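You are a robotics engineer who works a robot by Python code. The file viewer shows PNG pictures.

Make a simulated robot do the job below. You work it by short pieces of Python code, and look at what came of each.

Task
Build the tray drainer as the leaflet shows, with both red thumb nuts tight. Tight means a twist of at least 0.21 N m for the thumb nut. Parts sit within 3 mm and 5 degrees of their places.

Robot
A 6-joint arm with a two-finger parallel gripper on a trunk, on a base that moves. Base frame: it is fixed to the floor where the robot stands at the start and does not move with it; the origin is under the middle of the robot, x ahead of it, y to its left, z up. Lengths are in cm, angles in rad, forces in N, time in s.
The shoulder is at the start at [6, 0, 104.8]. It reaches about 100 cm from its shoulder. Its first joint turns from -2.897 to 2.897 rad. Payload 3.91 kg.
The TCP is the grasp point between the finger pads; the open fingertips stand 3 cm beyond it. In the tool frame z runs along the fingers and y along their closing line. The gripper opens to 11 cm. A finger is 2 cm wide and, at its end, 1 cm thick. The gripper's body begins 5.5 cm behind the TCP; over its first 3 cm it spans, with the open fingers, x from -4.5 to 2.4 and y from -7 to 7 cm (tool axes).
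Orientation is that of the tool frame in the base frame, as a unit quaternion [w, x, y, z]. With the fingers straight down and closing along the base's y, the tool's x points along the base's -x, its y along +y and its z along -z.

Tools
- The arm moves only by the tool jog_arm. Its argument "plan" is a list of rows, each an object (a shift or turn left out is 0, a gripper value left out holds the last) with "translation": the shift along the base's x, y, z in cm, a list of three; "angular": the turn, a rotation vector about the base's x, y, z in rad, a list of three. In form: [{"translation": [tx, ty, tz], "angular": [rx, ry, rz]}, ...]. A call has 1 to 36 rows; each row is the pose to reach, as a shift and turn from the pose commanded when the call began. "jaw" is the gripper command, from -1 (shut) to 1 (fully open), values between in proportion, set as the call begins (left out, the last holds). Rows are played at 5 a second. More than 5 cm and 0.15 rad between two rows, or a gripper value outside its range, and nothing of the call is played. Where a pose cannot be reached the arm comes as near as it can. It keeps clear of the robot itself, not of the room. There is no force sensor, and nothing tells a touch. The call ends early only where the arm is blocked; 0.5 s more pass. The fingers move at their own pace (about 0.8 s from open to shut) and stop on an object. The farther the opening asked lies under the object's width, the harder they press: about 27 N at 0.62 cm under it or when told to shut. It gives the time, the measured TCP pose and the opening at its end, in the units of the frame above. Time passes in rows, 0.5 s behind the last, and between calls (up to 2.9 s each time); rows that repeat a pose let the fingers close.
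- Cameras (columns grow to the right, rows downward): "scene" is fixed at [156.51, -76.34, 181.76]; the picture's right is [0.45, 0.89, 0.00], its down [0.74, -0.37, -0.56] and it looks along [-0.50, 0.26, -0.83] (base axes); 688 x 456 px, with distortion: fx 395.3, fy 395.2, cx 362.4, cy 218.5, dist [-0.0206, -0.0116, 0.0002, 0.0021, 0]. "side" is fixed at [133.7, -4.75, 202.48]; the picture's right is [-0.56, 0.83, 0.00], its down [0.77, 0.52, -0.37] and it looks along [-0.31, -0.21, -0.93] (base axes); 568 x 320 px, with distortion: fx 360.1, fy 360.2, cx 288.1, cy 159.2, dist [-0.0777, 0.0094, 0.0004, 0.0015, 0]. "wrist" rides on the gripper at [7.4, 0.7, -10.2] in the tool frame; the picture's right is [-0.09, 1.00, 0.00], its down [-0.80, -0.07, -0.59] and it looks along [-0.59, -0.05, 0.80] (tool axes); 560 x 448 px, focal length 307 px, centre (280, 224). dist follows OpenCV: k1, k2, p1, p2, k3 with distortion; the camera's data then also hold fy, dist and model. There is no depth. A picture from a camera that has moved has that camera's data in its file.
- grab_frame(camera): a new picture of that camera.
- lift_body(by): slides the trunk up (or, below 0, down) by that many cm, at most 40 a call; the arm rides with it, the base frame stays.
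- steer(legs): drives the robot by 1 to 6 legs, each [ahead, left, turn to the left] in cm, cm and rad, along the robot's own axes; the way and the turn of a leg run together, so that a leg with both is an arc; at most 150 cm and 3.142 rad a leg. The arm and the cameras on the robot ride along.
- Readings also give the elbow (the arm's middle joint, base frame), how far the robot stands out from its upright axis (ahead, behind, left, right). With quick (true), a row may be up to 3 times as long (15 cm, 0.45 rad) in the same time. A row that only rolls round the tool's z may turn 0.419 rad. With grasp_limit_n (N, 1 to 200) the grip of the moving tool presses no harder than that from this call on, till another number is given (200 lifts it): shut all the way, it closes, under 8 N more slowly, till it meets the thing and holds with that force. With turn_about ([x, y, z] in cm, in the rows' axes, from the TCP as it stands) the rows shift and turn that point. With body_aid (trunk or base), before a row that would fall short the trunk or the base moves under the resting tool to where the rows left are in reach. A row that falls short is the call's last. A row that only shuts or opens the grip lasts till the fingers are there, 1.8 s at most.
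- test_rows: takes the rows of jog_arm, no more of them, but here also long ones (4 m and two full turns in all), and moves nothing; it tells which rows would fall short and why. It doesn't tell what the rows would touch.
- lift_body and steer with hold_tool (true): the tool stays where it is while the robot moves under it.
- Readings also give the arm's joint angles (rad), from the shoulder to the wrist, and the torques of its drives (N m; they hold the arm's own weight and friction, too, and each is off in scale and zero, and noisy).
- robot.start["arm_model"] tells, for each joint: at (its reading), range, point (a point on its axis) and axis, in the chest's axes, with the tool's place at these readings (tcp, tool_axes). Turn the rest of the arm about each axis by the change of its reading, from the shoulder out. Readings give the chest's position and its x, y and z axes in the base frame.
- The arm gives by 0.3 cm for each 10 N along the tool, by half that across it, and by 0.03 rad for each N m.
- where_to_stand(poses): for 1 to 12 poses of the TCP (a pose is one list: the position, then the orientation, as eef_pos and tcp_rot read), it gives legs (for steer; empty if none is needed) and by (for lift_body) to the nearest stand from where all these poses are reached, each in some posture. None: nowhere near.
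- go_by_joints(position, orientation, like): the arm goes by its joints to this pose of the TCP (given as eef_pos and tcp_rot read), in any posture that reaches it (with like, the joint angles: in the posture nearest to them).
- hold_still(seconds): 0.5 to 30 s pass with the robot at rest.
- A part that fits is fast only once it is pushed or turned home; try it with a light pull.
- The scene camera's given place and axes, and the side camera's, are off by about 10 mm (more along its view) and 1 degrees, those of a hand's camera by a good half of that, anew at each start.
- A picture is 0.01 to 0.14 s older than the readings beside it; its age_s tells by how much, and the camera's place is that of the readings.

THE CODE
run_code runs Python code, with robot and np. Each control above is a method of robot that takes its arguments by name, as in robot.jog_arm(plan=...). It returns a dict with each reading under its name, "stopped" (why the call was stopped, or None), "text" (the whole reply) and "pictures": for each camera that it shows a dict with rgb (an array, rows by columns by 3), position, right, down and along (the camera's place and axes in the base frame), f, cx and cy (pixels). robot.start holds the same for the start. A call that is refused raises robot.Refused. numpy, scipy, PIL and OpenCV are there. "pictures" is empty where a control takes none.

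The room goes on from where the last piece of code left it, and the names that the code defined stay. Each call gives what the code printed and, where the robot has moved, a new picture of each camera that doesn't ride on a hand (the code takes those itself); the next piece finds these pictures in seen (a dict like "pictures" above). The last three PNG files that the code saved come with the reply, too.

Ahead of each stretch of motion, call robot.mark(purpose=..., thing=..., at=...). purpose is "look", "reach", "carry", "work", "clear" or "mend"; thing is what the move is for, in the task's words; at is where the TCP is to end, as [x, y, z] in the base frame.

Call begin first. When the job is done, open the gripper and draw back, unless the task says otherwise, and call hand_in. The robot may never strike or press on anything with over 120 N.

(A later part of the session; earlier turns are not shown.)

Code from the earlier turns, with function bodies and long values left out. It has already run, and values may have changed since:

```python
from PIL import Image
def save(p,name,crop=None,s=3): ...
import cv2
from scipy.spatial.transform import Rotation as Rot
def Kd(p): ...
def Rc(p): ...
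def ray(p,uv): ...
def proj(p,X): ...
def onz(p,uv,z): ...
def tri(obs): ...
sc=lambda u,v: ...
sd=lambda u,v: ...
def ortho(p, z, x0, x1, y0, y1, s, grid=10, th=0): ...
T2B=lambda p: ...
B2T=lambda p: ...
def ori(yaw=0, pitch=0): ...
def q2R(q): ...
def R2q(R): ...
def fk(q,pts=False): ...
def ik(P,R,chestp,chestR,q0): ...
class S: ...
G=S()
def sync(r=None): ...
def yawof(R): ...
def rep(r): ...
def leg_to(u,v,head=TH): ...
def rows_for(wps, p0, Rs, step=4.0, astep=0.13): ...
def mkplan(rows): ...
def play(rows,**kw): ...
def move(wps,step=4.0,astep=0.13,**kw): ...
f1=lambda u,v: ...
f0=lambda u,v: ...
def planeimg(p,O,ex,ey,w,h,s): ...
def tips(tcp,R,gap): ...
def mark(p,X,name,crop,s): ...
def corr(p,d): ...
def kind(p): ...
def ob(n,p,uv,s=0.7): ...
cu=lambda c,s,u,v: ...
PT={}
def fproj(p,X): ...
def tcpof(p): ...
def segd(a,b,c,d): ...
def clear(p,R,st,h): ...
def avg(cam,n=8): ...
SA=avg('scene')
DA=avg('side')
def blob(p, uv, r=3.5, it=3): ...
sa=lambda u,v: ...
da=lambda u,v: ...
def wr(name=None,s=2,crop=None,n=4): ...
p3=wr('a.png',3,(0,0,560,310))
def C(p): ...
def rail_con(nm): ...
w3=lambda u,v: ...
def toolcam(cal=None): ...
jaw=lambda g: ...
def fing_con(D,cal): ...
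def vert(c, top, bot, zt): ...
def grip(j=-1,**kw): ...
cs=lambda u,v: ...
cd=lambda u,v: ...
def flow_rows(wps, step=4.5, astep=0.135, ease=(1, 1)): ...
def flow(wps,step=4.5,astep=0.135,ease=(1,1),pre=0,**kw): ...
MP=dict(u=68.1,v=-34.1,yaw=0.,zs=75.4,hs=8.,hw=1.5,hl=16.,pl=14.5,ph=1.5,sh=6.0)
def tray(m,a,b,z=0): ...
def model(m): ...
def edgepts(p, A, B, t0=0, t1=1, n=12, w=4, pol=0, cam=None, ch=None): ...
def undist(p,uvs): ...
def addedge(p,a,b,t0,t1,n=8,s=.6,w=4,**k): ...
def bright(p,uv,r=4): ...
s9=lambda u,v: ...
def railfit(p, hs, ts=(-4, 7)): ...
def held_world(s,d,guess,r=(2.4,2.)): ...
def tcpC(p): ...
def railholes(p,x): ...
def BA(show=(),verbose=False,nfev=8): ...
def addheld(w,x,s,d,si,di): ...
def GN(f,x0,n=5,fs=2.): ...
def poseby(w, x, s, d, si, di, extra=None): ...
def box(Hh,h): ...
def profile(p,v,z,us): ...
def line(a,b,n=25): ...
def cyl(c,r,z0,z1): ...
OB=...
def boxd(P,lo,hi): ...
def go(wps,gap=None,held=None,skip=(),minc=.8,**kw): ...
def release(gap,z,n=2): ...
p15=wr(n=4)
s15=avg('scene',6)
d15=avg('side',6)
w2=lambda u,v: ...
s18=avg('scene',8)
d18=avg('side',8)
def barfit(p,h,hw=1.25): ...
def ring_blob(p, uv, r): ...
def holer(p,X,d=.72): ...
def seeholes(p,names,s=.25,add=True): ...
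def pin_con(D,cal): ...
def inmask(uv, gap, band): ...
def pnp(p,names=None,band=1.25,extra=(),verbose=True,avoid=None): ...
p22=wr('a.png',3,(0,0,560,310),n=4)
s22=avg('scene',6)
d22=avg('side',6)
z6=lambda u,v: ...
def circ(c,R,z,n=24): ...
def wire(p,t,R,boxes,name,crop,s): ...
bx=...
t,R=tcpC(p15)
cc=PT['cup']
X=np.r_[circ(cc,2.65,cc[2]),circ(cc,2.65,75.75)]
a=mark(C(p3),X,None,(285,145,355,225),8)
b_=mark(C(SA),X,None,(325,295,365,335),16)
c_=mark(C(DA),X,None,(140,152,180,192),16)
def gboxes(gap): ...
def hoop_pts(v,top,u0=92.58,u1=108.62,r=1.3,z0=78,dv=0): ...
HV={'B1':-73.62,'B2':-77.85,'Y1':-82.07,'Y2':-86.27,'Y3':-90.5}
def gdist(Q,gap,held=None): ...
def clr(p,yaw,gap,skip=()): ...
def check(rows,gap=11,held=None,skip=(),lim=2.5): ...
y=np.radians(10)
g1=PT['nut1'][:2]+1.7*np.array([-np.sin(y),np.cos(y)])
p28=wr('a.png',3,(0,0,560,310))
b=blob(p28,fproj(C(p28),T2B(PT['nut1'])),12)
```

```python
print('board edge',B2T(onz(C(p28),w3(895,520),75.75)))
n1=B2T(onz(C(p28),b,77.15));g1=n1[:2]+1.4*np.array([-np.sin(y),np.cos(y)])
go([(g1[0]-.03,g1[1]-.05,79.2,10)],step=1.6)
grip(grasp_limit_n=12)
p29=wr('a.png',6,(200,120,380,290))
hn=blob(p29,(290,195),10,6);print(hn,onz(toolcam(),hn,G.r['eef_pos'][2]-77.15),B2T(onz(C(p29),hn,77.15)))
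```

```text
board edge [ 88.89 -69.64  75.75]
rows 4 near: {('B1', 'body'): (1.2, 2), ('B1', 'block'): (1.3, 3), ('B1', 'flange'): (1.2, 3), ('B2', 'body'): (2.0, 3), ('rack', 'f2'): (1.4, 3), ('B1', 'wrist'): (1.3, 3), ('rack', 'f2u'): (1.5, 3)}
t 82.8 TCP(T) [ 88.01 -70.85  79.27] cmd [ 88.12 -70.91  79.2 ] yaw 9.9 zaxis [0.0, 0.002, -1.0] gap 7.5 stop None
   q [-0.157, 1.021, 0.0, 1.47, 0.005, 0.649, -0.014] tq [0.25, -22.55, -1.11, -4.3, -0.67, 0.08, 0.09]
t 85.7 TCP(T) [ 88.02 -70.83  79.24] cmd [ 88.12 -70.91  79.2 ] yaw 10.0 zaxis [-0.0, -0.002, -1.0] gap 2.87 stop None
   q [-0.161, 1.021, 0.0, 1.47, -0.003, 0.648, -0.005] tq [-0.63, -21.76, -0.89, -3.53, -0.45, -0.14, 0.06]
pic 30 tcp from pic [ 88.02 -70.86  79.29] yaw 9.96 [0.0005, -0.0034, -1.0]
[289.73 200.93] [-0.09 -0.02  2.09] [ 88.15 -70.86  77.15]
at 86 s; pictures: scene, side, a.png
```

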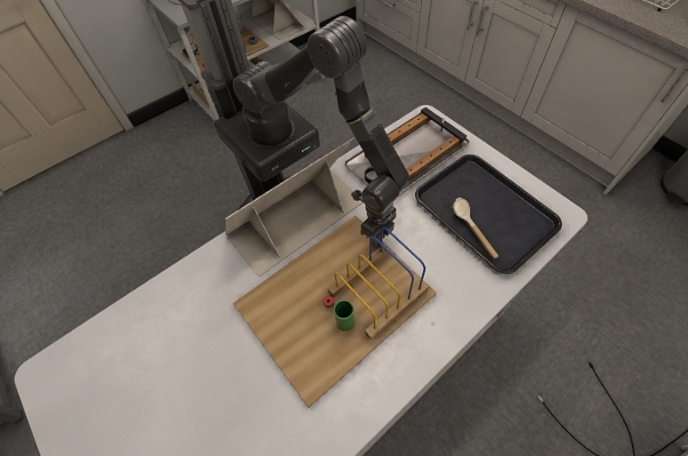

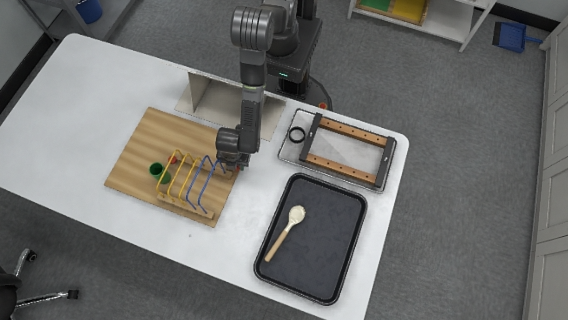

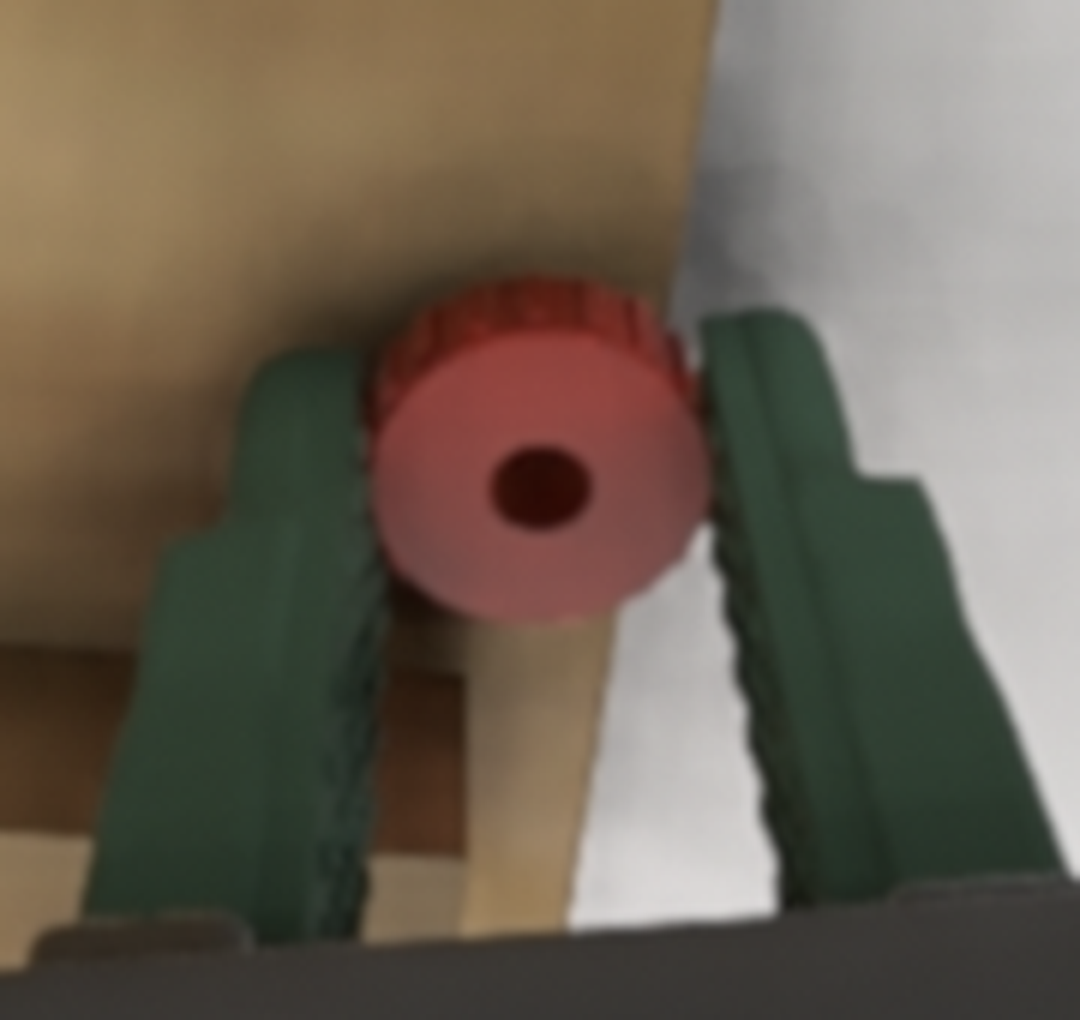

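```python
robot.mark(purpose='carry',thing='first thumb nut',at=[float(x) for x in T2B((68.1,-19.7,84.5))])
NB=([-1.6,-1.6,2.0],[1.6,1.6,3.5])
go([(87.3,-70.2,82.5,10),(84,-60,87,22),(78,-43,89,80),(70.5,-25,88.5,160),(68.15,-19.78,85.5,180)],held=NB,skip=('studL',),astep=.145,grasp_limit_n=16)
p30=wr('a.png',3,(0,0,560,310),n=6)
hn2=blob(p30,hn,10,6);print(hn2,hn)
xn=onz(toolcam(),hn2,2.09)
t,R=pnp(p30,band=1.6,names=['N2','N3','N4','N5','N6','F2','F3','F4','F5','F6'])
print('hole',t+R@(xn+[0,0,1.4]),model(MP)['studL'])
s30=avg('scene',6);d30=avg('side',6)
X=np.r_[circ(t+R@xn,1.5,t[2]-2.09,8),T2B([t+R@(xn+[0,0,1.4]),model(MP)['studL']])]
Image.fromarray(np.hstack([mark(C(s30),X,None,(425,100,465,140),18),mark(C(d30),X,None,(368,138,408,178),18)])).save('b.png')
```

```text
rows 24 near: {('B1', 'body'): (1.4, 0), ('B1', 'block'): (1.5, 0), ('B1', 'flange'): (1.4, 0), ('B1', 'wrist'): (2.3, 0), ('B2', 'body'): (2.3, 0), ('rack', 'f2'): (2.0, 0), ('rack', 'held'): (1.6, 0)}
t 91.5 TCP(T) [ 68.17 -19.79  85.38] cmd [ 68.15 -19.78  85.5 ] yaw 179.9 zaxis [0.0, 0.0, -1.0] gap 2.83 stop None
   q [-1.122, 1.049, 0.0, 1.121, 0.0, 0.972, -2.011] tq [0.76, -26.6, -0.95, -6.06, -0.79, -0.04, 0.03]
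pic 31 tcp from pic [ 68.01 -19.68  85.53] yaw 179.86 [0.0004, -0.0018, -1.0]
[289.53 199.75] [289.73 200.93]
pnp {'N3': 0.0, 'N4': 0.1, 'N5': 0.1} corr [ 0.05 -0.13 -0.06] [ 0.08  0.13 -0.04]
  tcp [ 68.16 -19.76  85.49] cmd [ 68.15 -19.78  85.5 ] yaw 179.97 [0.0016, -0.0033, -1.0]
hole [ 68.14 -19.76  82.  ] [ 68.17 -19.7   81.4 ]
at 92 s; pictures: scene, side, a.png, b.png
```

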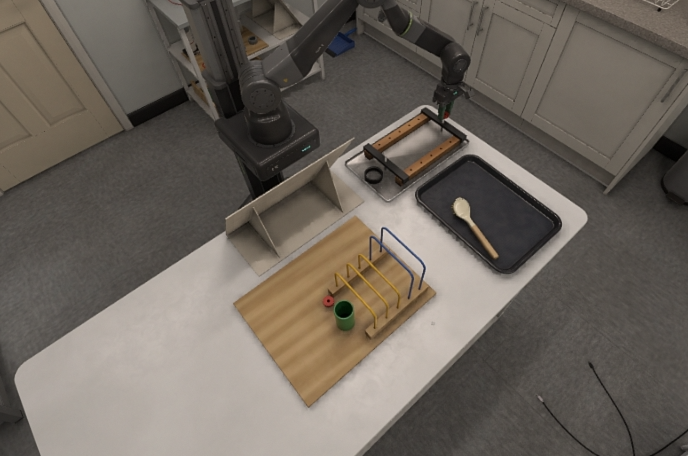

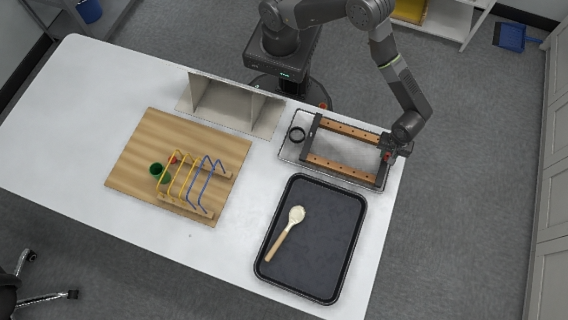

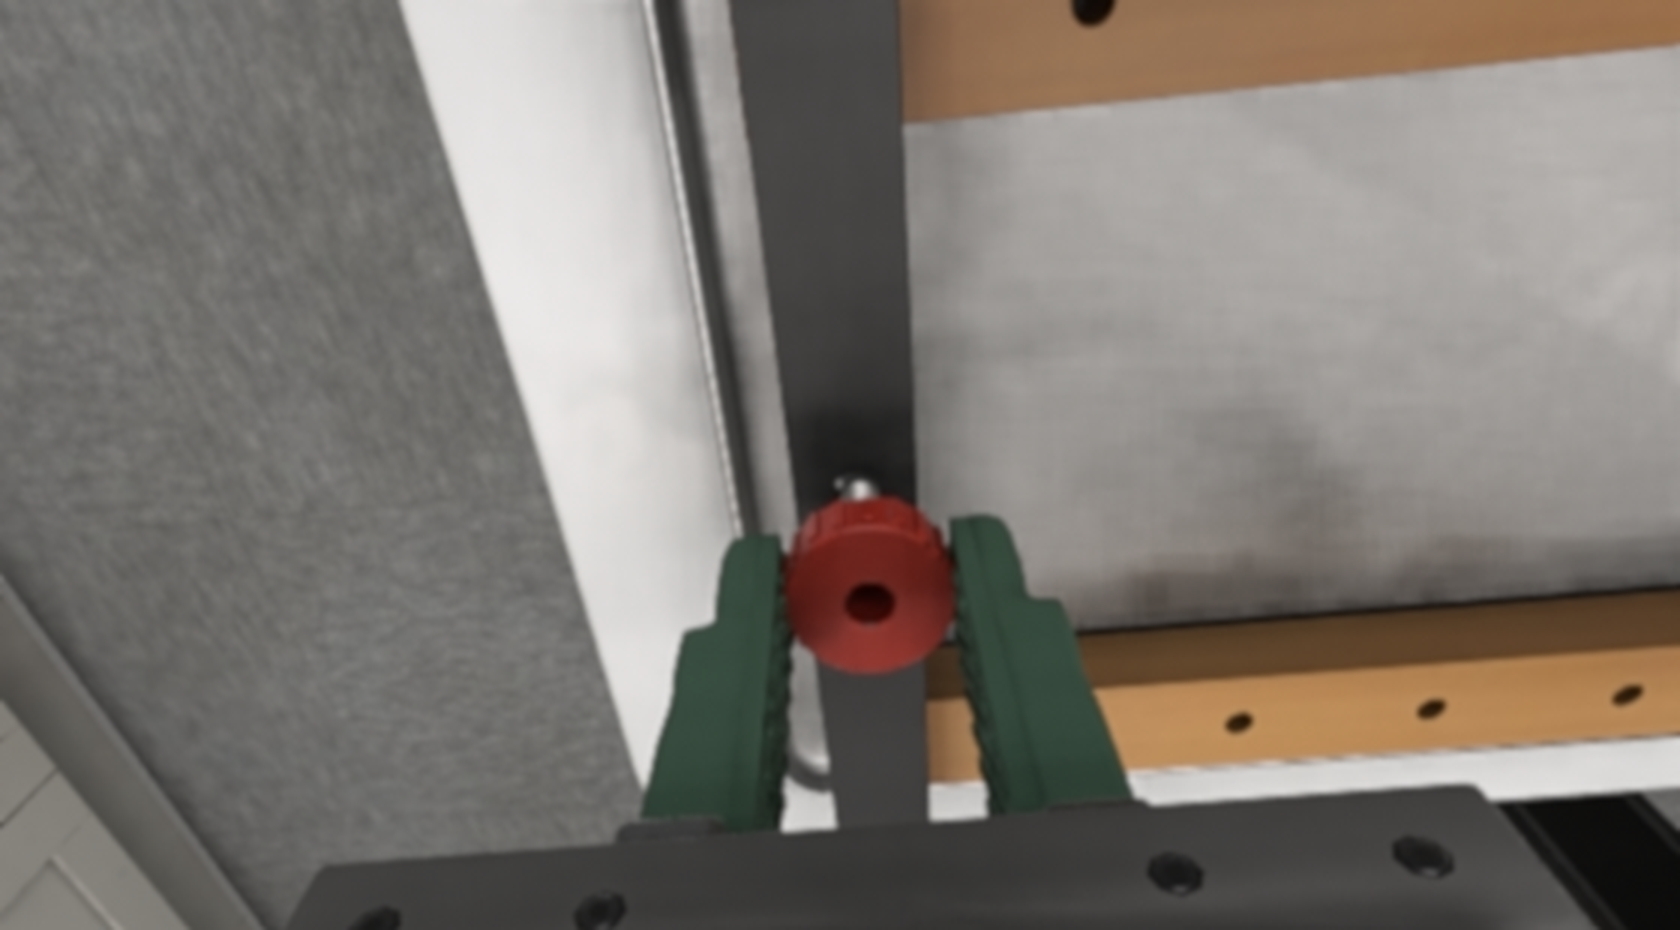

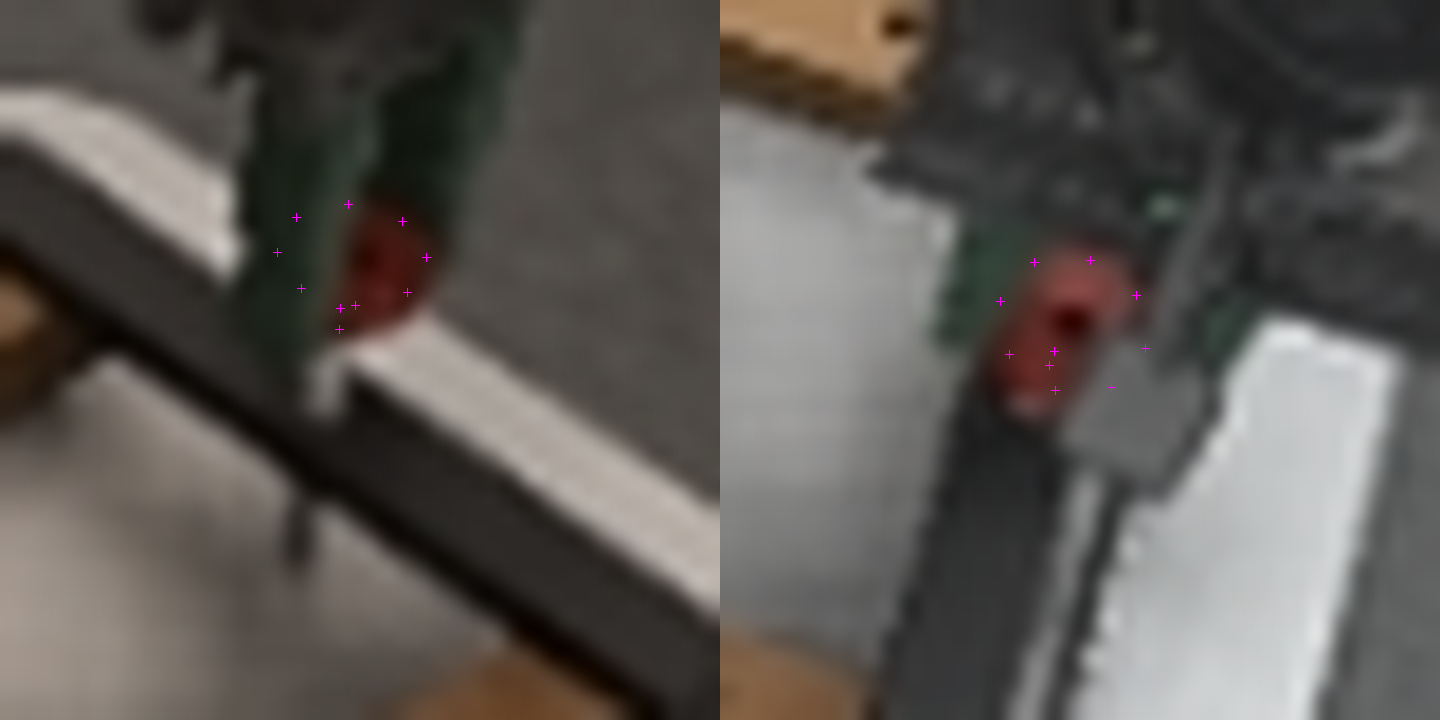

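```python
print('stud foot',B2T(onz(C(p30),w3(861,488),79.3)))
robot.mark(purpose='work',thing='first thumb nut',at=[float(x) for x in T2B((68.15,-19.72,84.0))])
move([((68.16,-19.73,84.45),ori(180,0),.3)])
p31=wr('a.png',6,(200,120,380,290),n=4)
t,R=pnp(p31,band=1.6,names=['N2','N3','N4','N5','N6','F2','F3','F4','F5','F6'])
print(blob(p31,hn,10,6))
```

```text
stud foot [ 68.3  -19.74  79.3 ]
t 92.5 TCP(T) [ 68.08 -19.73  84.98] cmd [ 68.16 -19.73  84.45] yaw 179.9 zaxis [-0.004, -0.003, -1.0] gap 2.83 stop None
   q [-1.121, 1.065, 0.0, 1.108, 0.002, 0.972, -2.016] tq [2.63, -19.63, -1.2, -5.14, -0.94, -0.91, 0.09]
pic 32 tcp from pic [ 68.18 -19.66  85.  ] yaw -179.97 [-0.0029, -0.0022, -1.0]
pnp {'N3': 0.1, 'N4': 0.0, 'N5': 0.2} corr [ 0.01 -0.11 -0.03] [0.08 0.05 0.01]
  tcp [ 68.3  -19.69  84.95] cmd [ 68.16 -19.73  84.45] yaw -179.95 [-0.0017, -0.0032, -1.0]
[289.55 199.74]
at 93 s; pictures: scene, side, a.png
```

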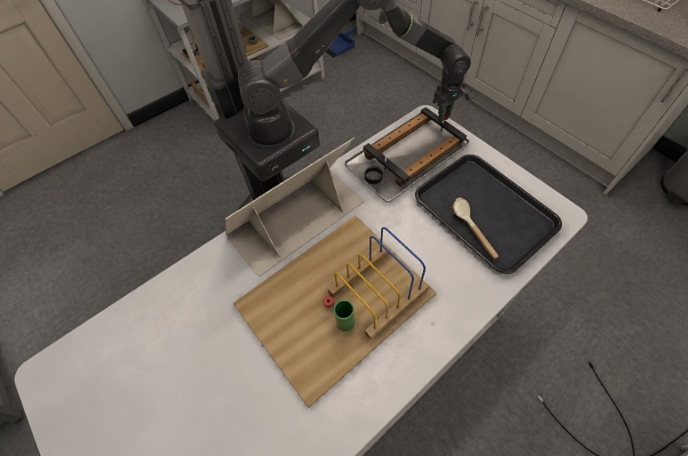

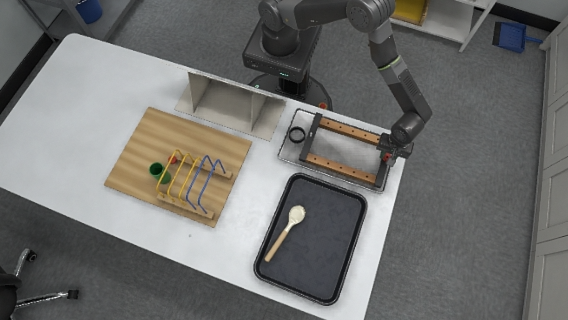

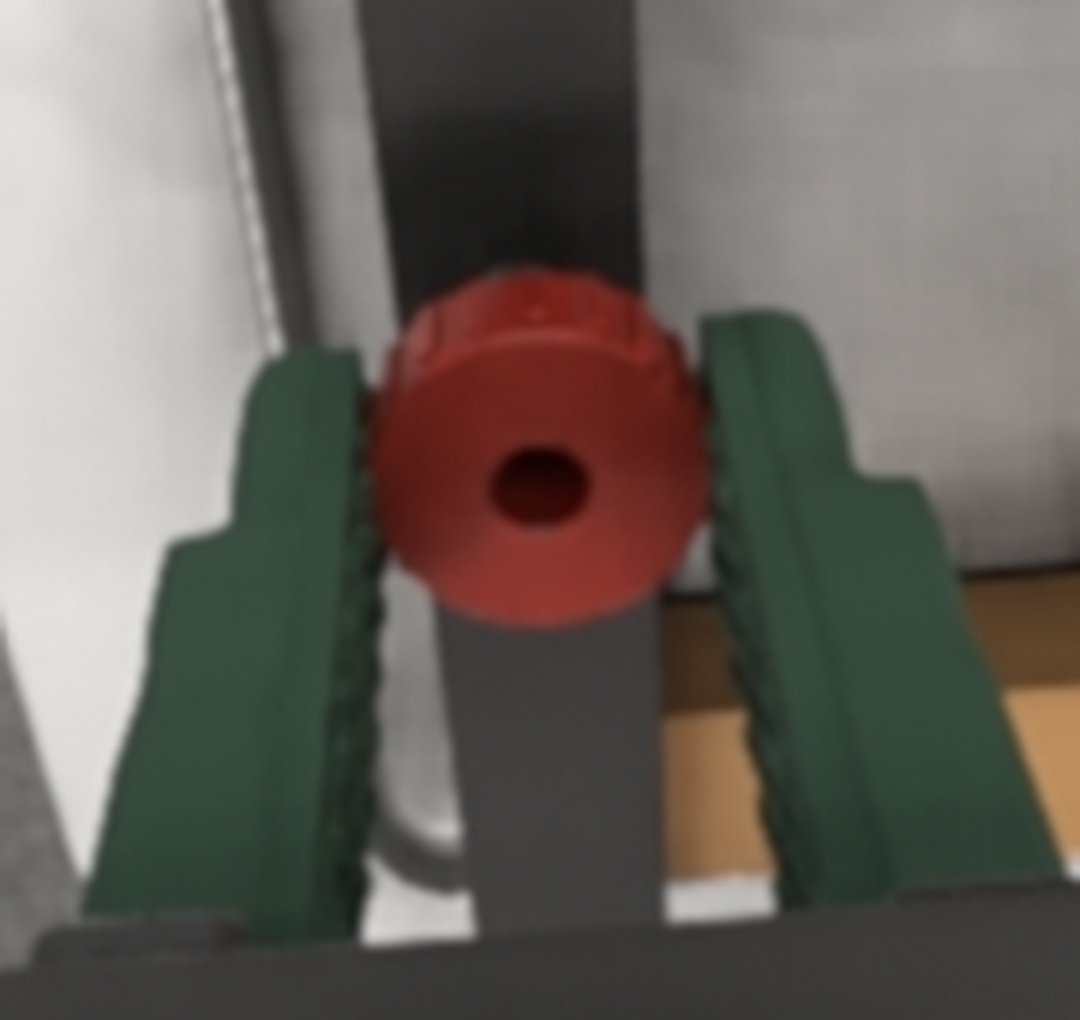

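```python
def nutpts(x,R=1.47,h=0,n=36):
    Rn=Rot.from_euler('y',x[3]).as_matrix();a=np.linspace(0,6.283,n,endpoint=False)
    return x[:3]+np.c_[R*np.cos(a),R*np.sin(a),0*a+h]@Rn.T
def show(p,x,crop=(255,155,325,232),s=9):
    q=dict(toolcam());q['rgb']=np.clip(255*(p['rgb']/255.)**.55,0,255).astype('u1')
    return mark(q,np.r_[nutpts(x),nutpts(x,.42,0,8),nutpts(x,1.47,1.4)[np.r_[0:7,30:36]]],None,crop,s)
x0=np.r_[onz(toolcam(),hn,2.09),0]
Image.fromarray(np.hstack([show(p29,x0),show(p30,x0),show(p31,x0)])).save('a.png')
for p in(p29,p30,p31):
    a=p['rgb'].astype(int);rows=np.arange(158,232);cols=np.round(287.3+(rows-165)*.065).astype(int)
    print([(int(r),int(a[r,c,0]),int(a[r,c,1])) for r,c in zip(rows,cols) if r<181 or 191<r<210 or r>219])
```

```text
[(158, 95, 78), (159, 91, 74), (160, 88, 72), (161, 83, 67), (162, 79, 63), (163, 76, 61), (164, 76, 56), (165, 76, 49), (166, 74, 38), (167, 76, 31), (168, 80, 30), (169, 87, 31), (170, 91, 33), (171, 96, 35), (172, 100, 37), (173, 100, 35), (174, 105, 35), (175, 122, 45), (176, 135, 56), (177, 144, 63), (178, 145, 66), (179, 145, 66), (180, 145, 67), (192, 142, 75), (193, 128, 67), (194, 93, 44), (195, 57, 18), (196, 43, 11), (197, 42, 12), (198, 42, 11), (199, 42, 11), (200, 43, 11), (201, 43, 10), (202, 43, 9), (203, 44, 10), (204, 45, 10), (205, 45, 10), (206, 47, 12), (207, 61, 24), (208, 92, 50), (209, 123, 74), (220, 135, 82), (221, 134, 82), (222, 132, 83), (223, 130, 89), (224, 131, 98), (225, 127, 101), (226, 123, 102), (227, 122, 101), (228, 122, 101), (229, 121, 101), (230, 123, 102), (231, 122, 102)]
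[(158, 36, 36), (159, 64, 63), (160, 122, 120), (161, 176, 173), (162, 199, 195), (163, 203, 198), (164, 198, 189), (165, 182, 162), (166, 149, 109), (167, 119, 58), (168, 112, 36), (169, 116, 32), (170, 118, 32), (171, 125, 38), (172, 127, 41), (173, 119, 35), (174, 124, 42), (175, 137, 56), (176, 135, 56), (177, 122, 44), (178, 113, 36), (179, 112, 36), (180, 111, 36), (192, 108, 41), (193, 96, 38), (194, 68, 24), (195, 38, 7), (196, 23, 1), (197, 21, 2), (198, 25, 4), (199, 31, 5), (200, 38, 6), (201, 43, 7), (202, 48, 8), (203, 52, 10), (204, 55, 11), (205, 55, 11), (206, 61, 16), (207, 83, 35), (208, 113, 54), (209, 132, 60), (220, 145, 56), (221, 144, 56), (222, 140, 59), (223, 126, 62), (224, 101, 60), (225, 76, 58), (226, 65, 59), (227, 62, 60), (228, 62, 61), (229, 62, 61), (230, 63, 61), (231, 63, 62)]
[(158, 24, 23), (159, 23, 23), (160, 22, 21), (161, 23, 21), (162, 25, 22), (163, 37, 27), (164, 57, 33), (165, 81, 36), (166, 98, 35), (167, 107, 32), (168, 110, 30), (169, 111, 29), (170, 114, 30), (171, 123, 37), (172, 128, 42), (173, 120, 36), (174, 124, 42), (175, 138, 57), (176, 137, 57), (177, 124, 45), (178, 116, 38), (179, 114, 37), (180, 113, 36), (192, 108, 41), (193, 97, 38), (194, 69, 24), (195, 37, 6), (196, 23, 1), (197, 21, 2), (198, 27, 5), (199, 33, 6), (200, 38, 6), (201, 45, 8), (202, 49, 9), (203, 54, 10), (204, 55, 10), (205, 56, 11), (206, 62, 17), (207, 84, 34), (208, 114, 54), (209, 134, 60), (220, 145, 55), (221, 144, 56), (222, 140, 59), (223, 127, 63), (224, 101, 60), (225, 76, 57), (226, 64, 57), (227, 62, 60), (228, 62, 61), (229, 63, 61), (230, 63, 61), (231, 63, 62)]
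at 93 s; pictures: a.png
```

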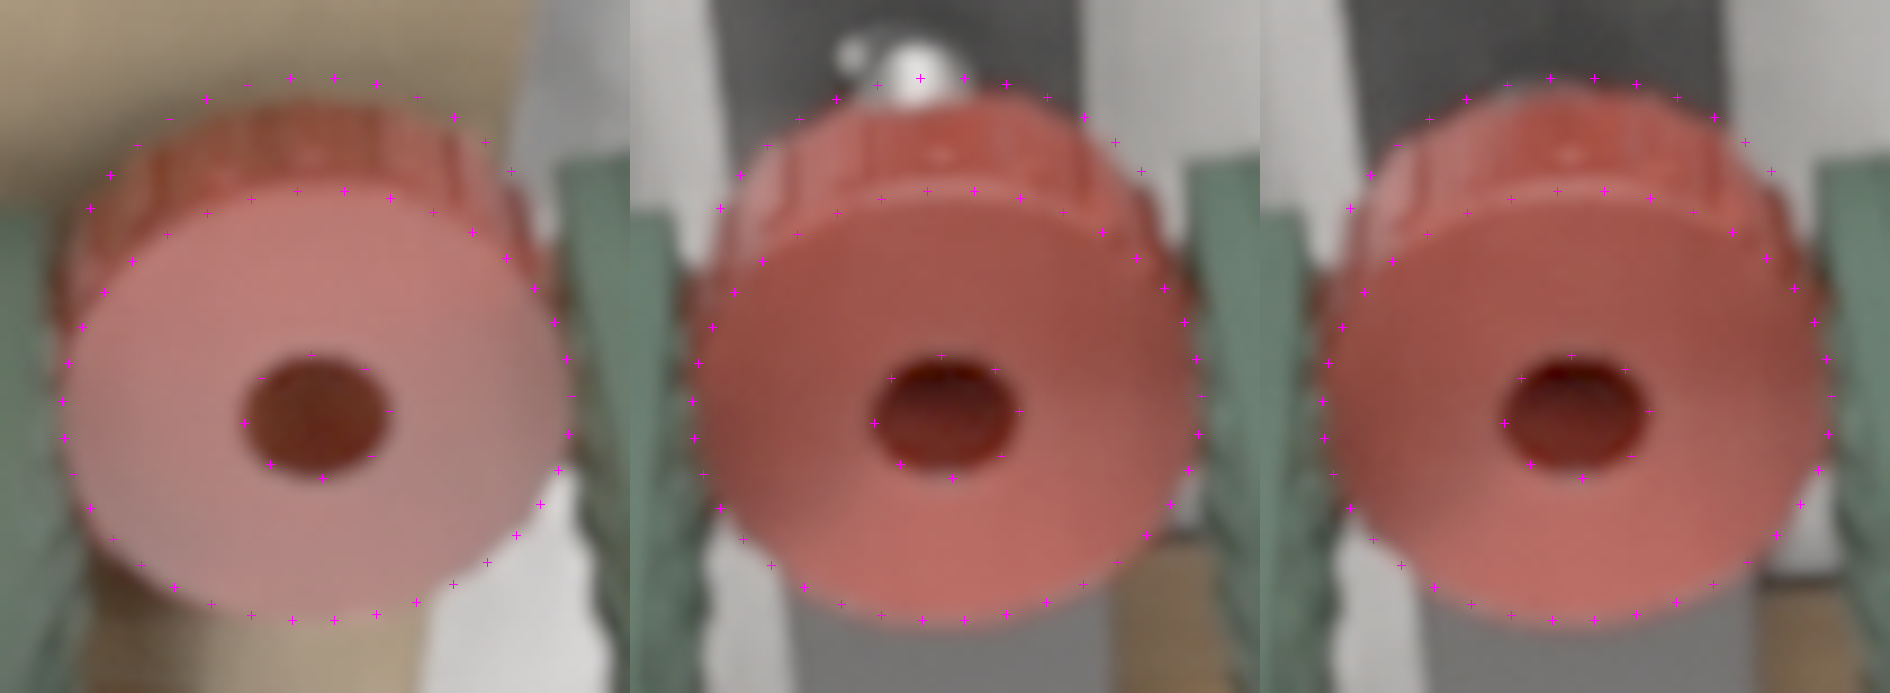

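```python
def roll(to,dz=0,rate=.4,pre=0,post=0,**kw):
    # turn about the vertical to the table yaw 'to' (deg), sinking by dz
    d=np.radians(to-G.yaw);n=max(1,int(np.ceil(abs(d)/rate)))
    fr=[0.]*pre+[(i+1)/n for i in range(n)]+[1.]*post
    plan=[{'translation':[0,0,float(dz*f)],'angular':[0,0,float(d*f)]} for f in fr]
    r=robot.jog_arm(plan=plan,**kw)
    G.p=G.p+[0,0,dz];G.R=Rot.from_rotvec([0,0,d]).as_matrix()@G.R;G.yaw=to
    rep(r)
    if r['stopped']: print(r['text'])
    return r
G.yaw=180
roll(-100,rate=.3)
p32=wr('a.png',3,(0,0,560,310),n=4)
print(blob(p32,hn,10,6))
```

```text
t 96.5 TCP(T) [ 68.13 -19.85  84.47] cmd [ 68.16 -19.73  84.45] yaw -100.1 zaxis [-0.002, -0.004, -1.0] gap 2.83 stop None
   q [-1.121, 1.07, 0.0, 1.115, 0.002, 0.96, 2.875] tq [0.35, -26.88, -0.76, -7.64, -1.16, -0.61, 0.04]
pic 33 tcp from pic [ 68.22 -19.81  84.46] yaw -100.14 [-0.0029, -0.0034, -1.0]
[288.67 201.43]
at 96 s; pictures: scene, side, a.png
```

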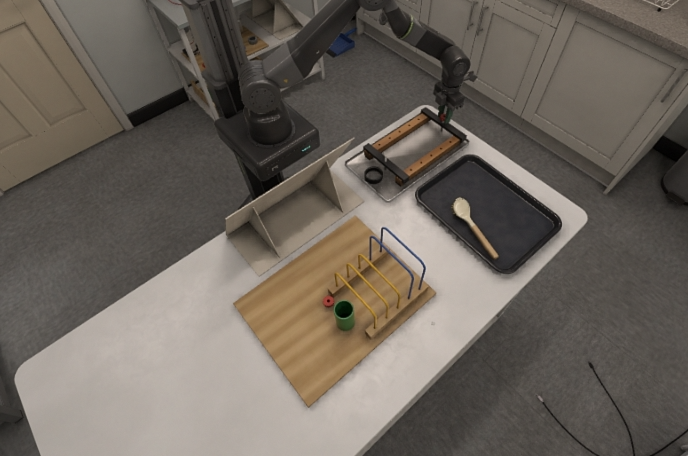

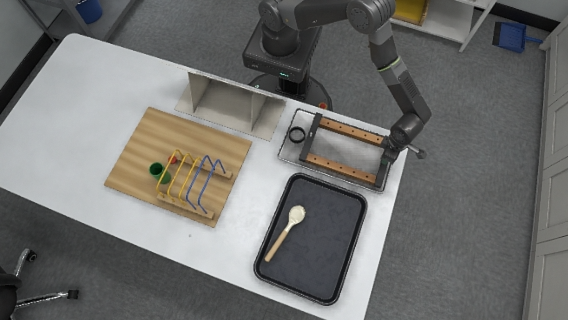

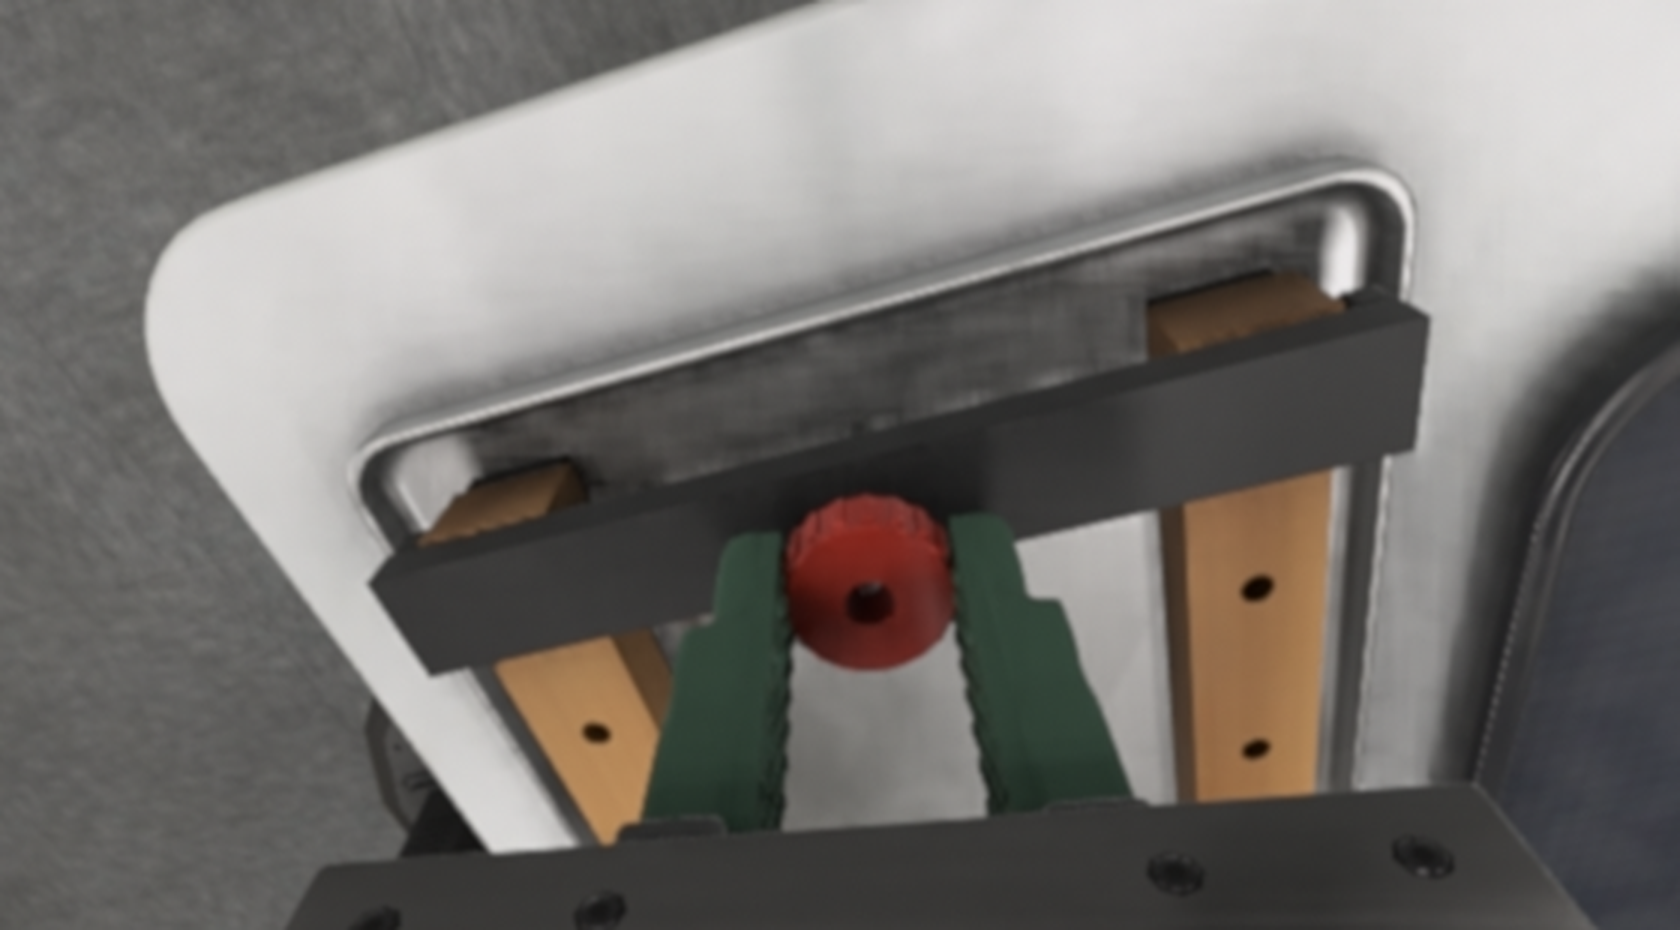

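```python
move([((68.16,-19.73,84.05),None,.25)])
p33=wr('a.png',6,(200,120,380,290),n=4)
```

```text
t 97.1 TCP(T) [ 68.15 -19.7   84.16] cmd [ 68.16 -19.73  84.05] yaw -100.1 zaxis [-0.004, -0.005, -1.0] gap 2.83 stop None
   q [-1.121, 1.075, 0.0, 1.112, 0.003, 0.96, 2.871] tq [1.98, -26.5, -0.86, -8.86, -1.35, -1.17, 0.02]
pic 34 tcp from pic [ 68.12 -19.69  84.14] yaw -100.23 [-0.0058, -0.0032, -1.0]
at 97 s; pictures: scene, side, a.png
```

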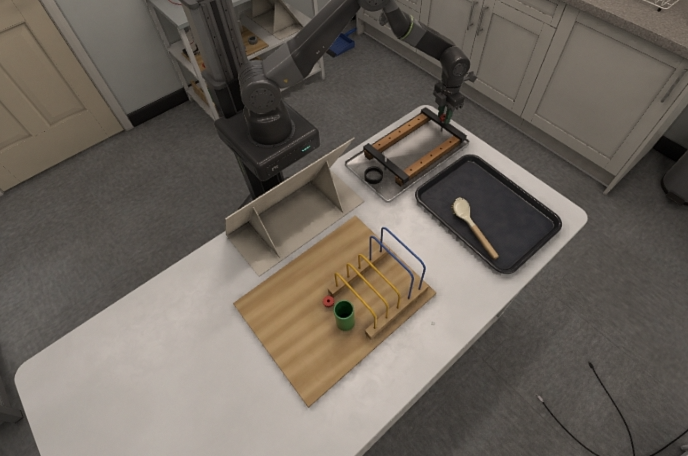

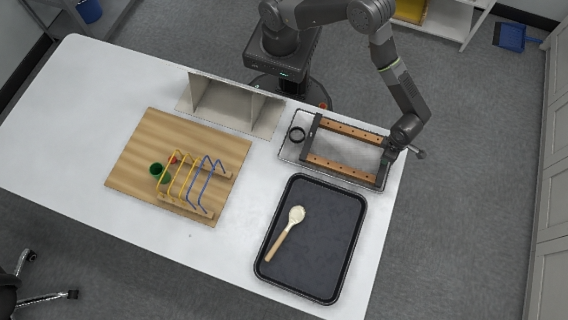

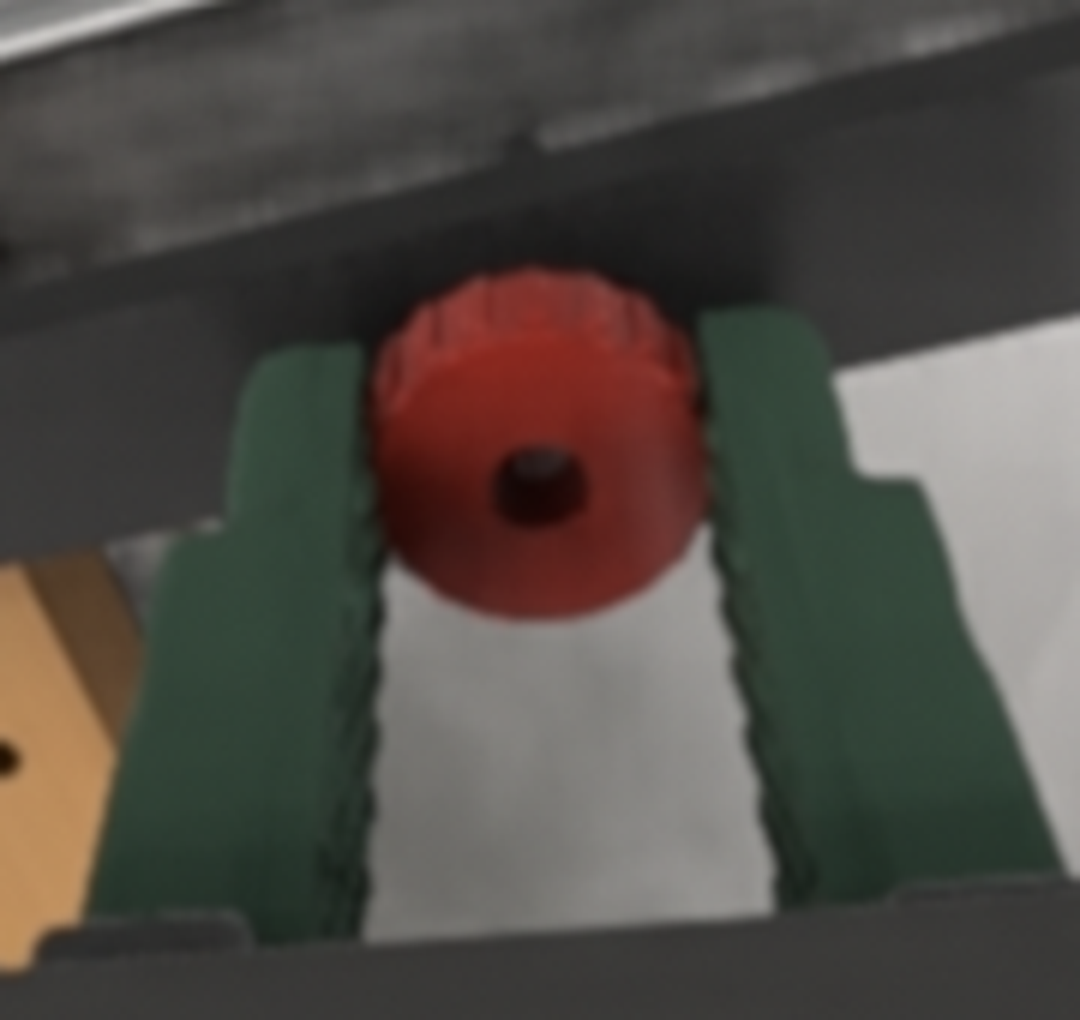

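```python
move([((68.11,-19.76,83.2),None,.3)])
p34=wr('a.png',6,(200,120,380,290),n=4)
```

```text
t 97.8 TCP(T) [ 68.21 -19.84  83.5 ] cmd [ 68.11 -19.76  83.2 ] yaw -100.1 zaxis [-0.002, -0.004, -1.0] gap 2.86 stop None
   q [-1.121, 1.084, 0.0, 1.115, 0.002, 0.944, 2.875] tq [-0.27, -21.98, -1.23, -6.68, -0.7, -1.19, 0.1]
pic 35 tcp from pic [ 68.16 -19.86  83.53] yaw -100.17 [-0.0045, -0.0015, -1.0]
at 98 s; pictures: scene, side, a.png
```

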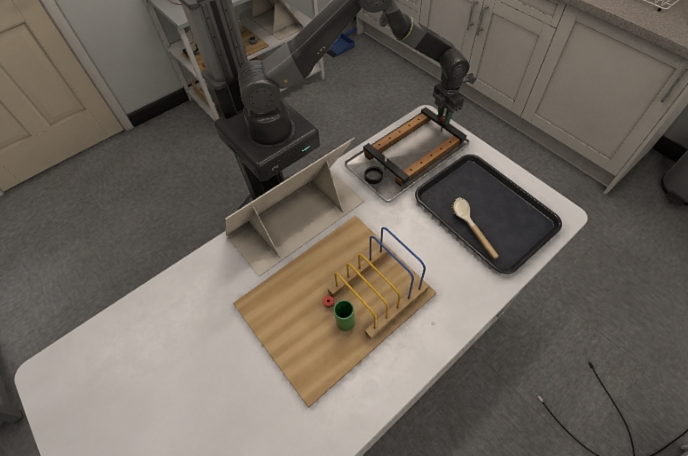

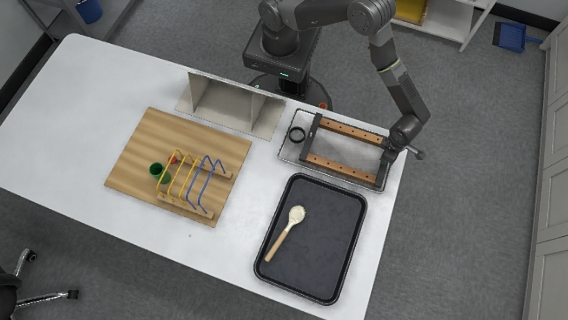

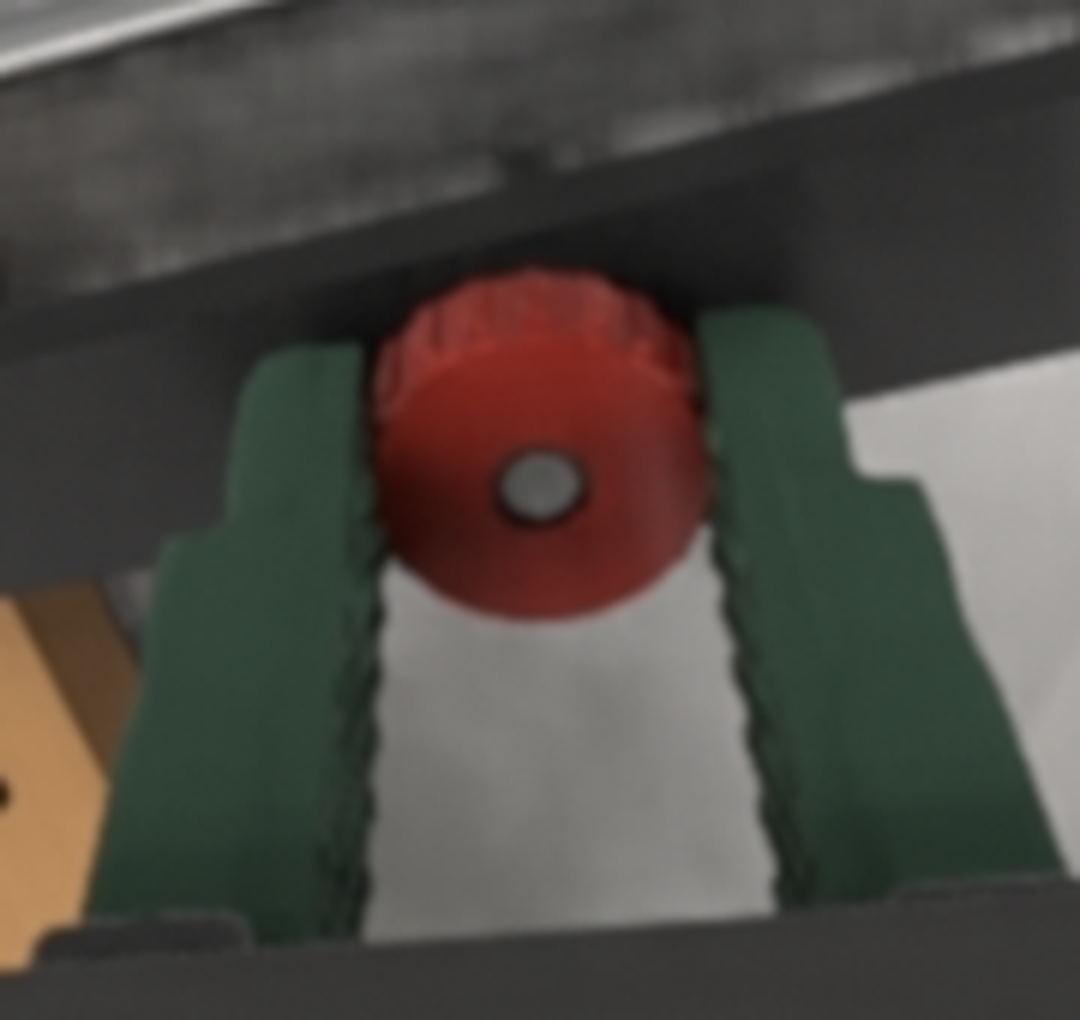

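```python
def setz(z):
    return z-B2T(G.p)[2]
def nutstate(name=None):
    p=wr(name,6,(200,120,380,290),n=4);return p
roll(228,dz=setz(83.35),pre=1,jaw=jaw(4.0))
p35=nutstate()
grip(grasp_limit_n=14)
roll(-102,dz=setz(82.95))
p36=nutstate()
Image.fromarray(np.hstack([np.array(Image.fromarray(p['rgb']).crop((220,130,360,260)).resize((840,780),Image.LANCZOS)) for p in(p35,p36)])).save('a.png')
```

```text
t 101.9 TCP(T) [ 68.13 -19.66  83.4 ] cmd [ 68.11 -19.76  83.35] yaw -131.9 zaxis [-0.003, -0.003, -1.0] gap 4.06 stop None
   q [-1.122, 1.089, 0.0, 1.112, 0.002, 0.942, -2.854] tq [0.17, -25.53, -1.15, -6.51, -0.8, 0.09, 0.07]
pic 36 tcp from pic [ 68.3  -19.58  83.31] yaw -131.94 [-0.0022, -0.0025, -1.0]
t 103.0 TCP(T) [ 68.14 -19.68  83.43] cmd [ 68.11 -19.76  83.35] yaw -131.8 zaxis [-0.001, -0.004, -1.0] gap 2.86 stop None
   q [-1.122, 1.087, 0.0, 1.114, -0.002, 0.939, -2.854] tq [-0.15, -26.48, -1.29, -6.66, -0.68, 0.01, 0.06]
t 106.5 TCP(T) [ 68.17 -19.63  83.19] cmd [ 68.11 -19.76  82.95] yaw -102.3 zaxis [-0.005, -0.003, -1.0] gap 2.86 stop None
   q [-1.119, 1.093, 0.0, 1.107, 0.007, 0.944, 2.906] tq [2.81, -22.99, -1.28, -5.62, -1.13, -0.83, 0.08]
pic 37 tcp from pic [ 68.28 -19.56  83.13] yaw -102.12 [-0.007, 0.0013, -1.0]
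at 106 s; pictures: scene, side, a.png
```

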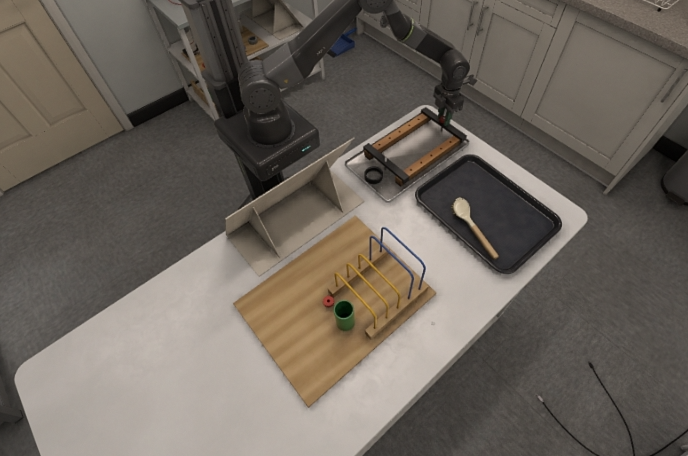

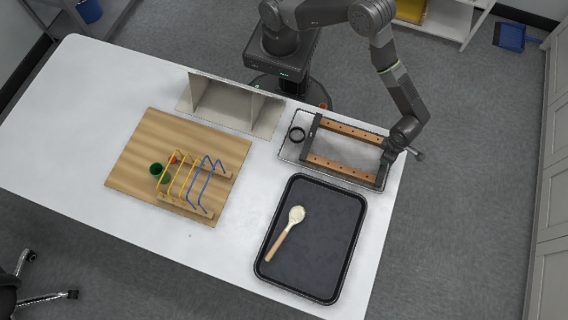

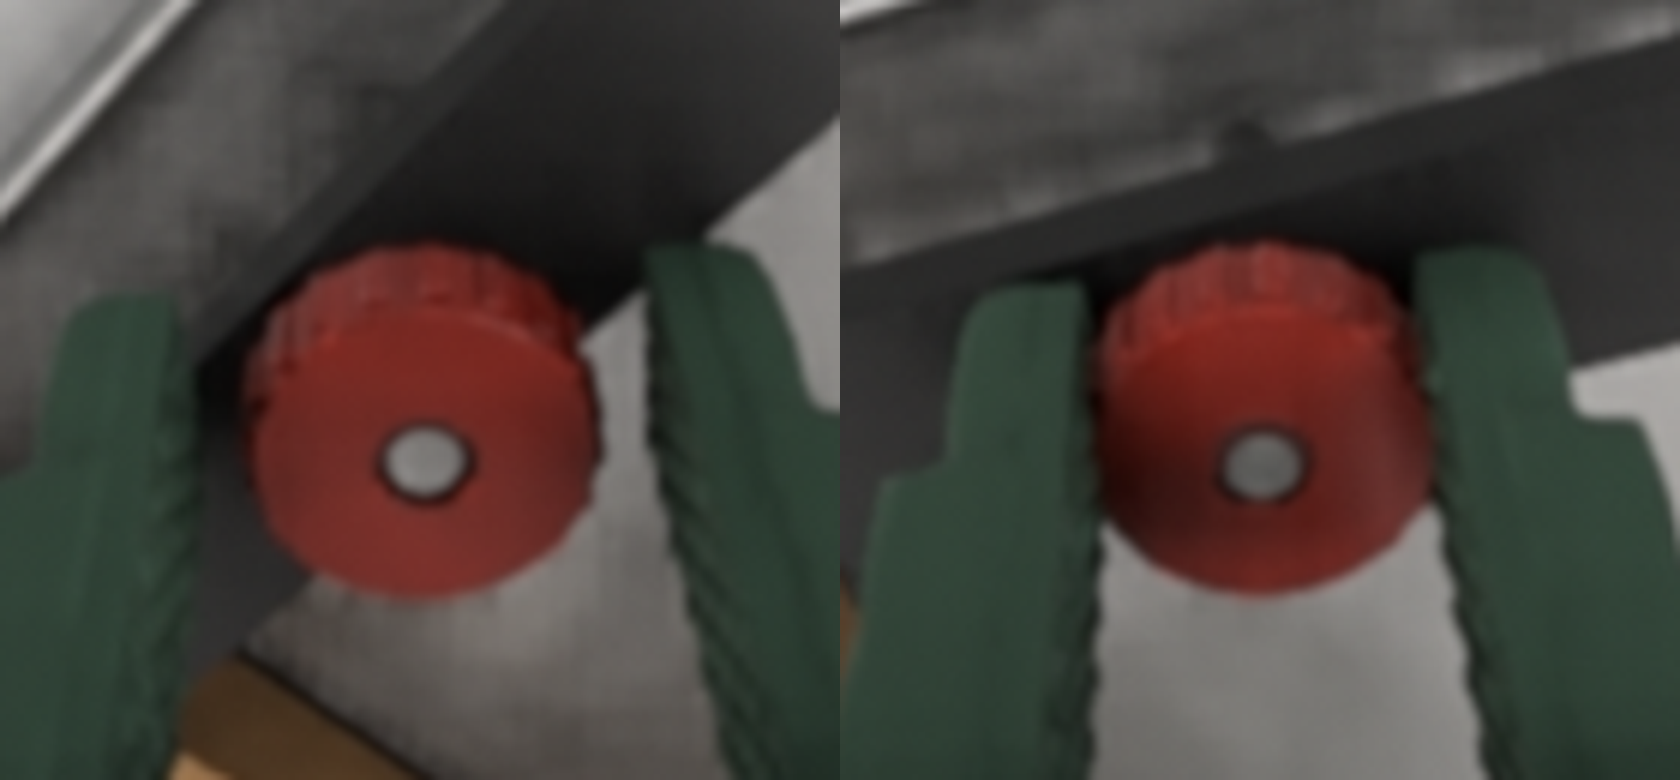

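```python
def studtip(p,g=(290.5,206)):
    a=p['rgb'].astype('f4');return blob({'rgb':np.dstack([255-a[...,1]]*3)},g,8.5,6)
for p in(p34,p35,p36):
    uv=studtip(p);t,R=tcpC(p);z=t[2]*.5+p['tcp'][2]*.5
    X=onz(toolcam(),uv,z-81.4);print(uv,X,'stud from readings',B2T((t+p['tcp'])/2+R@X),'cmd',B2T(p['cp']))
def traycheck():
    s=avg('scene',4);d=avg('side',4);out=[]
    for k in['N2','N3','N4','F2','F3','F4','F5']:
        o=[]
        for p,ref,r in((s,s18,2.3),(d,d18,2.0)):
            uv=fproj(C(p),T2B(PT[k]));o.append(B2T(onz(C(p),blob(p,uv,r,5),78.25))[:2]-B2T(onz(C(p),blob(ref,uv,r,5),78.25))[:2])
        out.append(np.r_[o[0],o[1]])
    print(np.array(out).T)
traycheck()
```

```text
[289.89 200.33] [-0.07 -0.    2.11] stud from readings [ 68.16 -19.92  81.4 ] cmd [ 68.11 -19.76  83.2 ]
[290.12 206.46] [-0.35 -0.02  1.96] stud from readings [ 67.96 -19.88  81.4 ] cmd [ 68.11 -19.76  83.35]
[289.98 207.08] [-0.26 -0.03  1.76] stud from readings [ 68.13 -19.84  81.4 ] cmd [ 68.11 -19.76  82.95]
[[ 0.01  0.02  0.    0.    0.01  0.01  0.01]
 [ 0.02  0.05 -0.   -0.02  0.01  0.02  0.05]
 [ 0.01  0.    0.02  0.02  0.    0.01  0.01]
 [-0.    0.    0.02  0.   -0.    0.01  0.01]]
at 106 s; pictures: none, as the robot has not moved
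```

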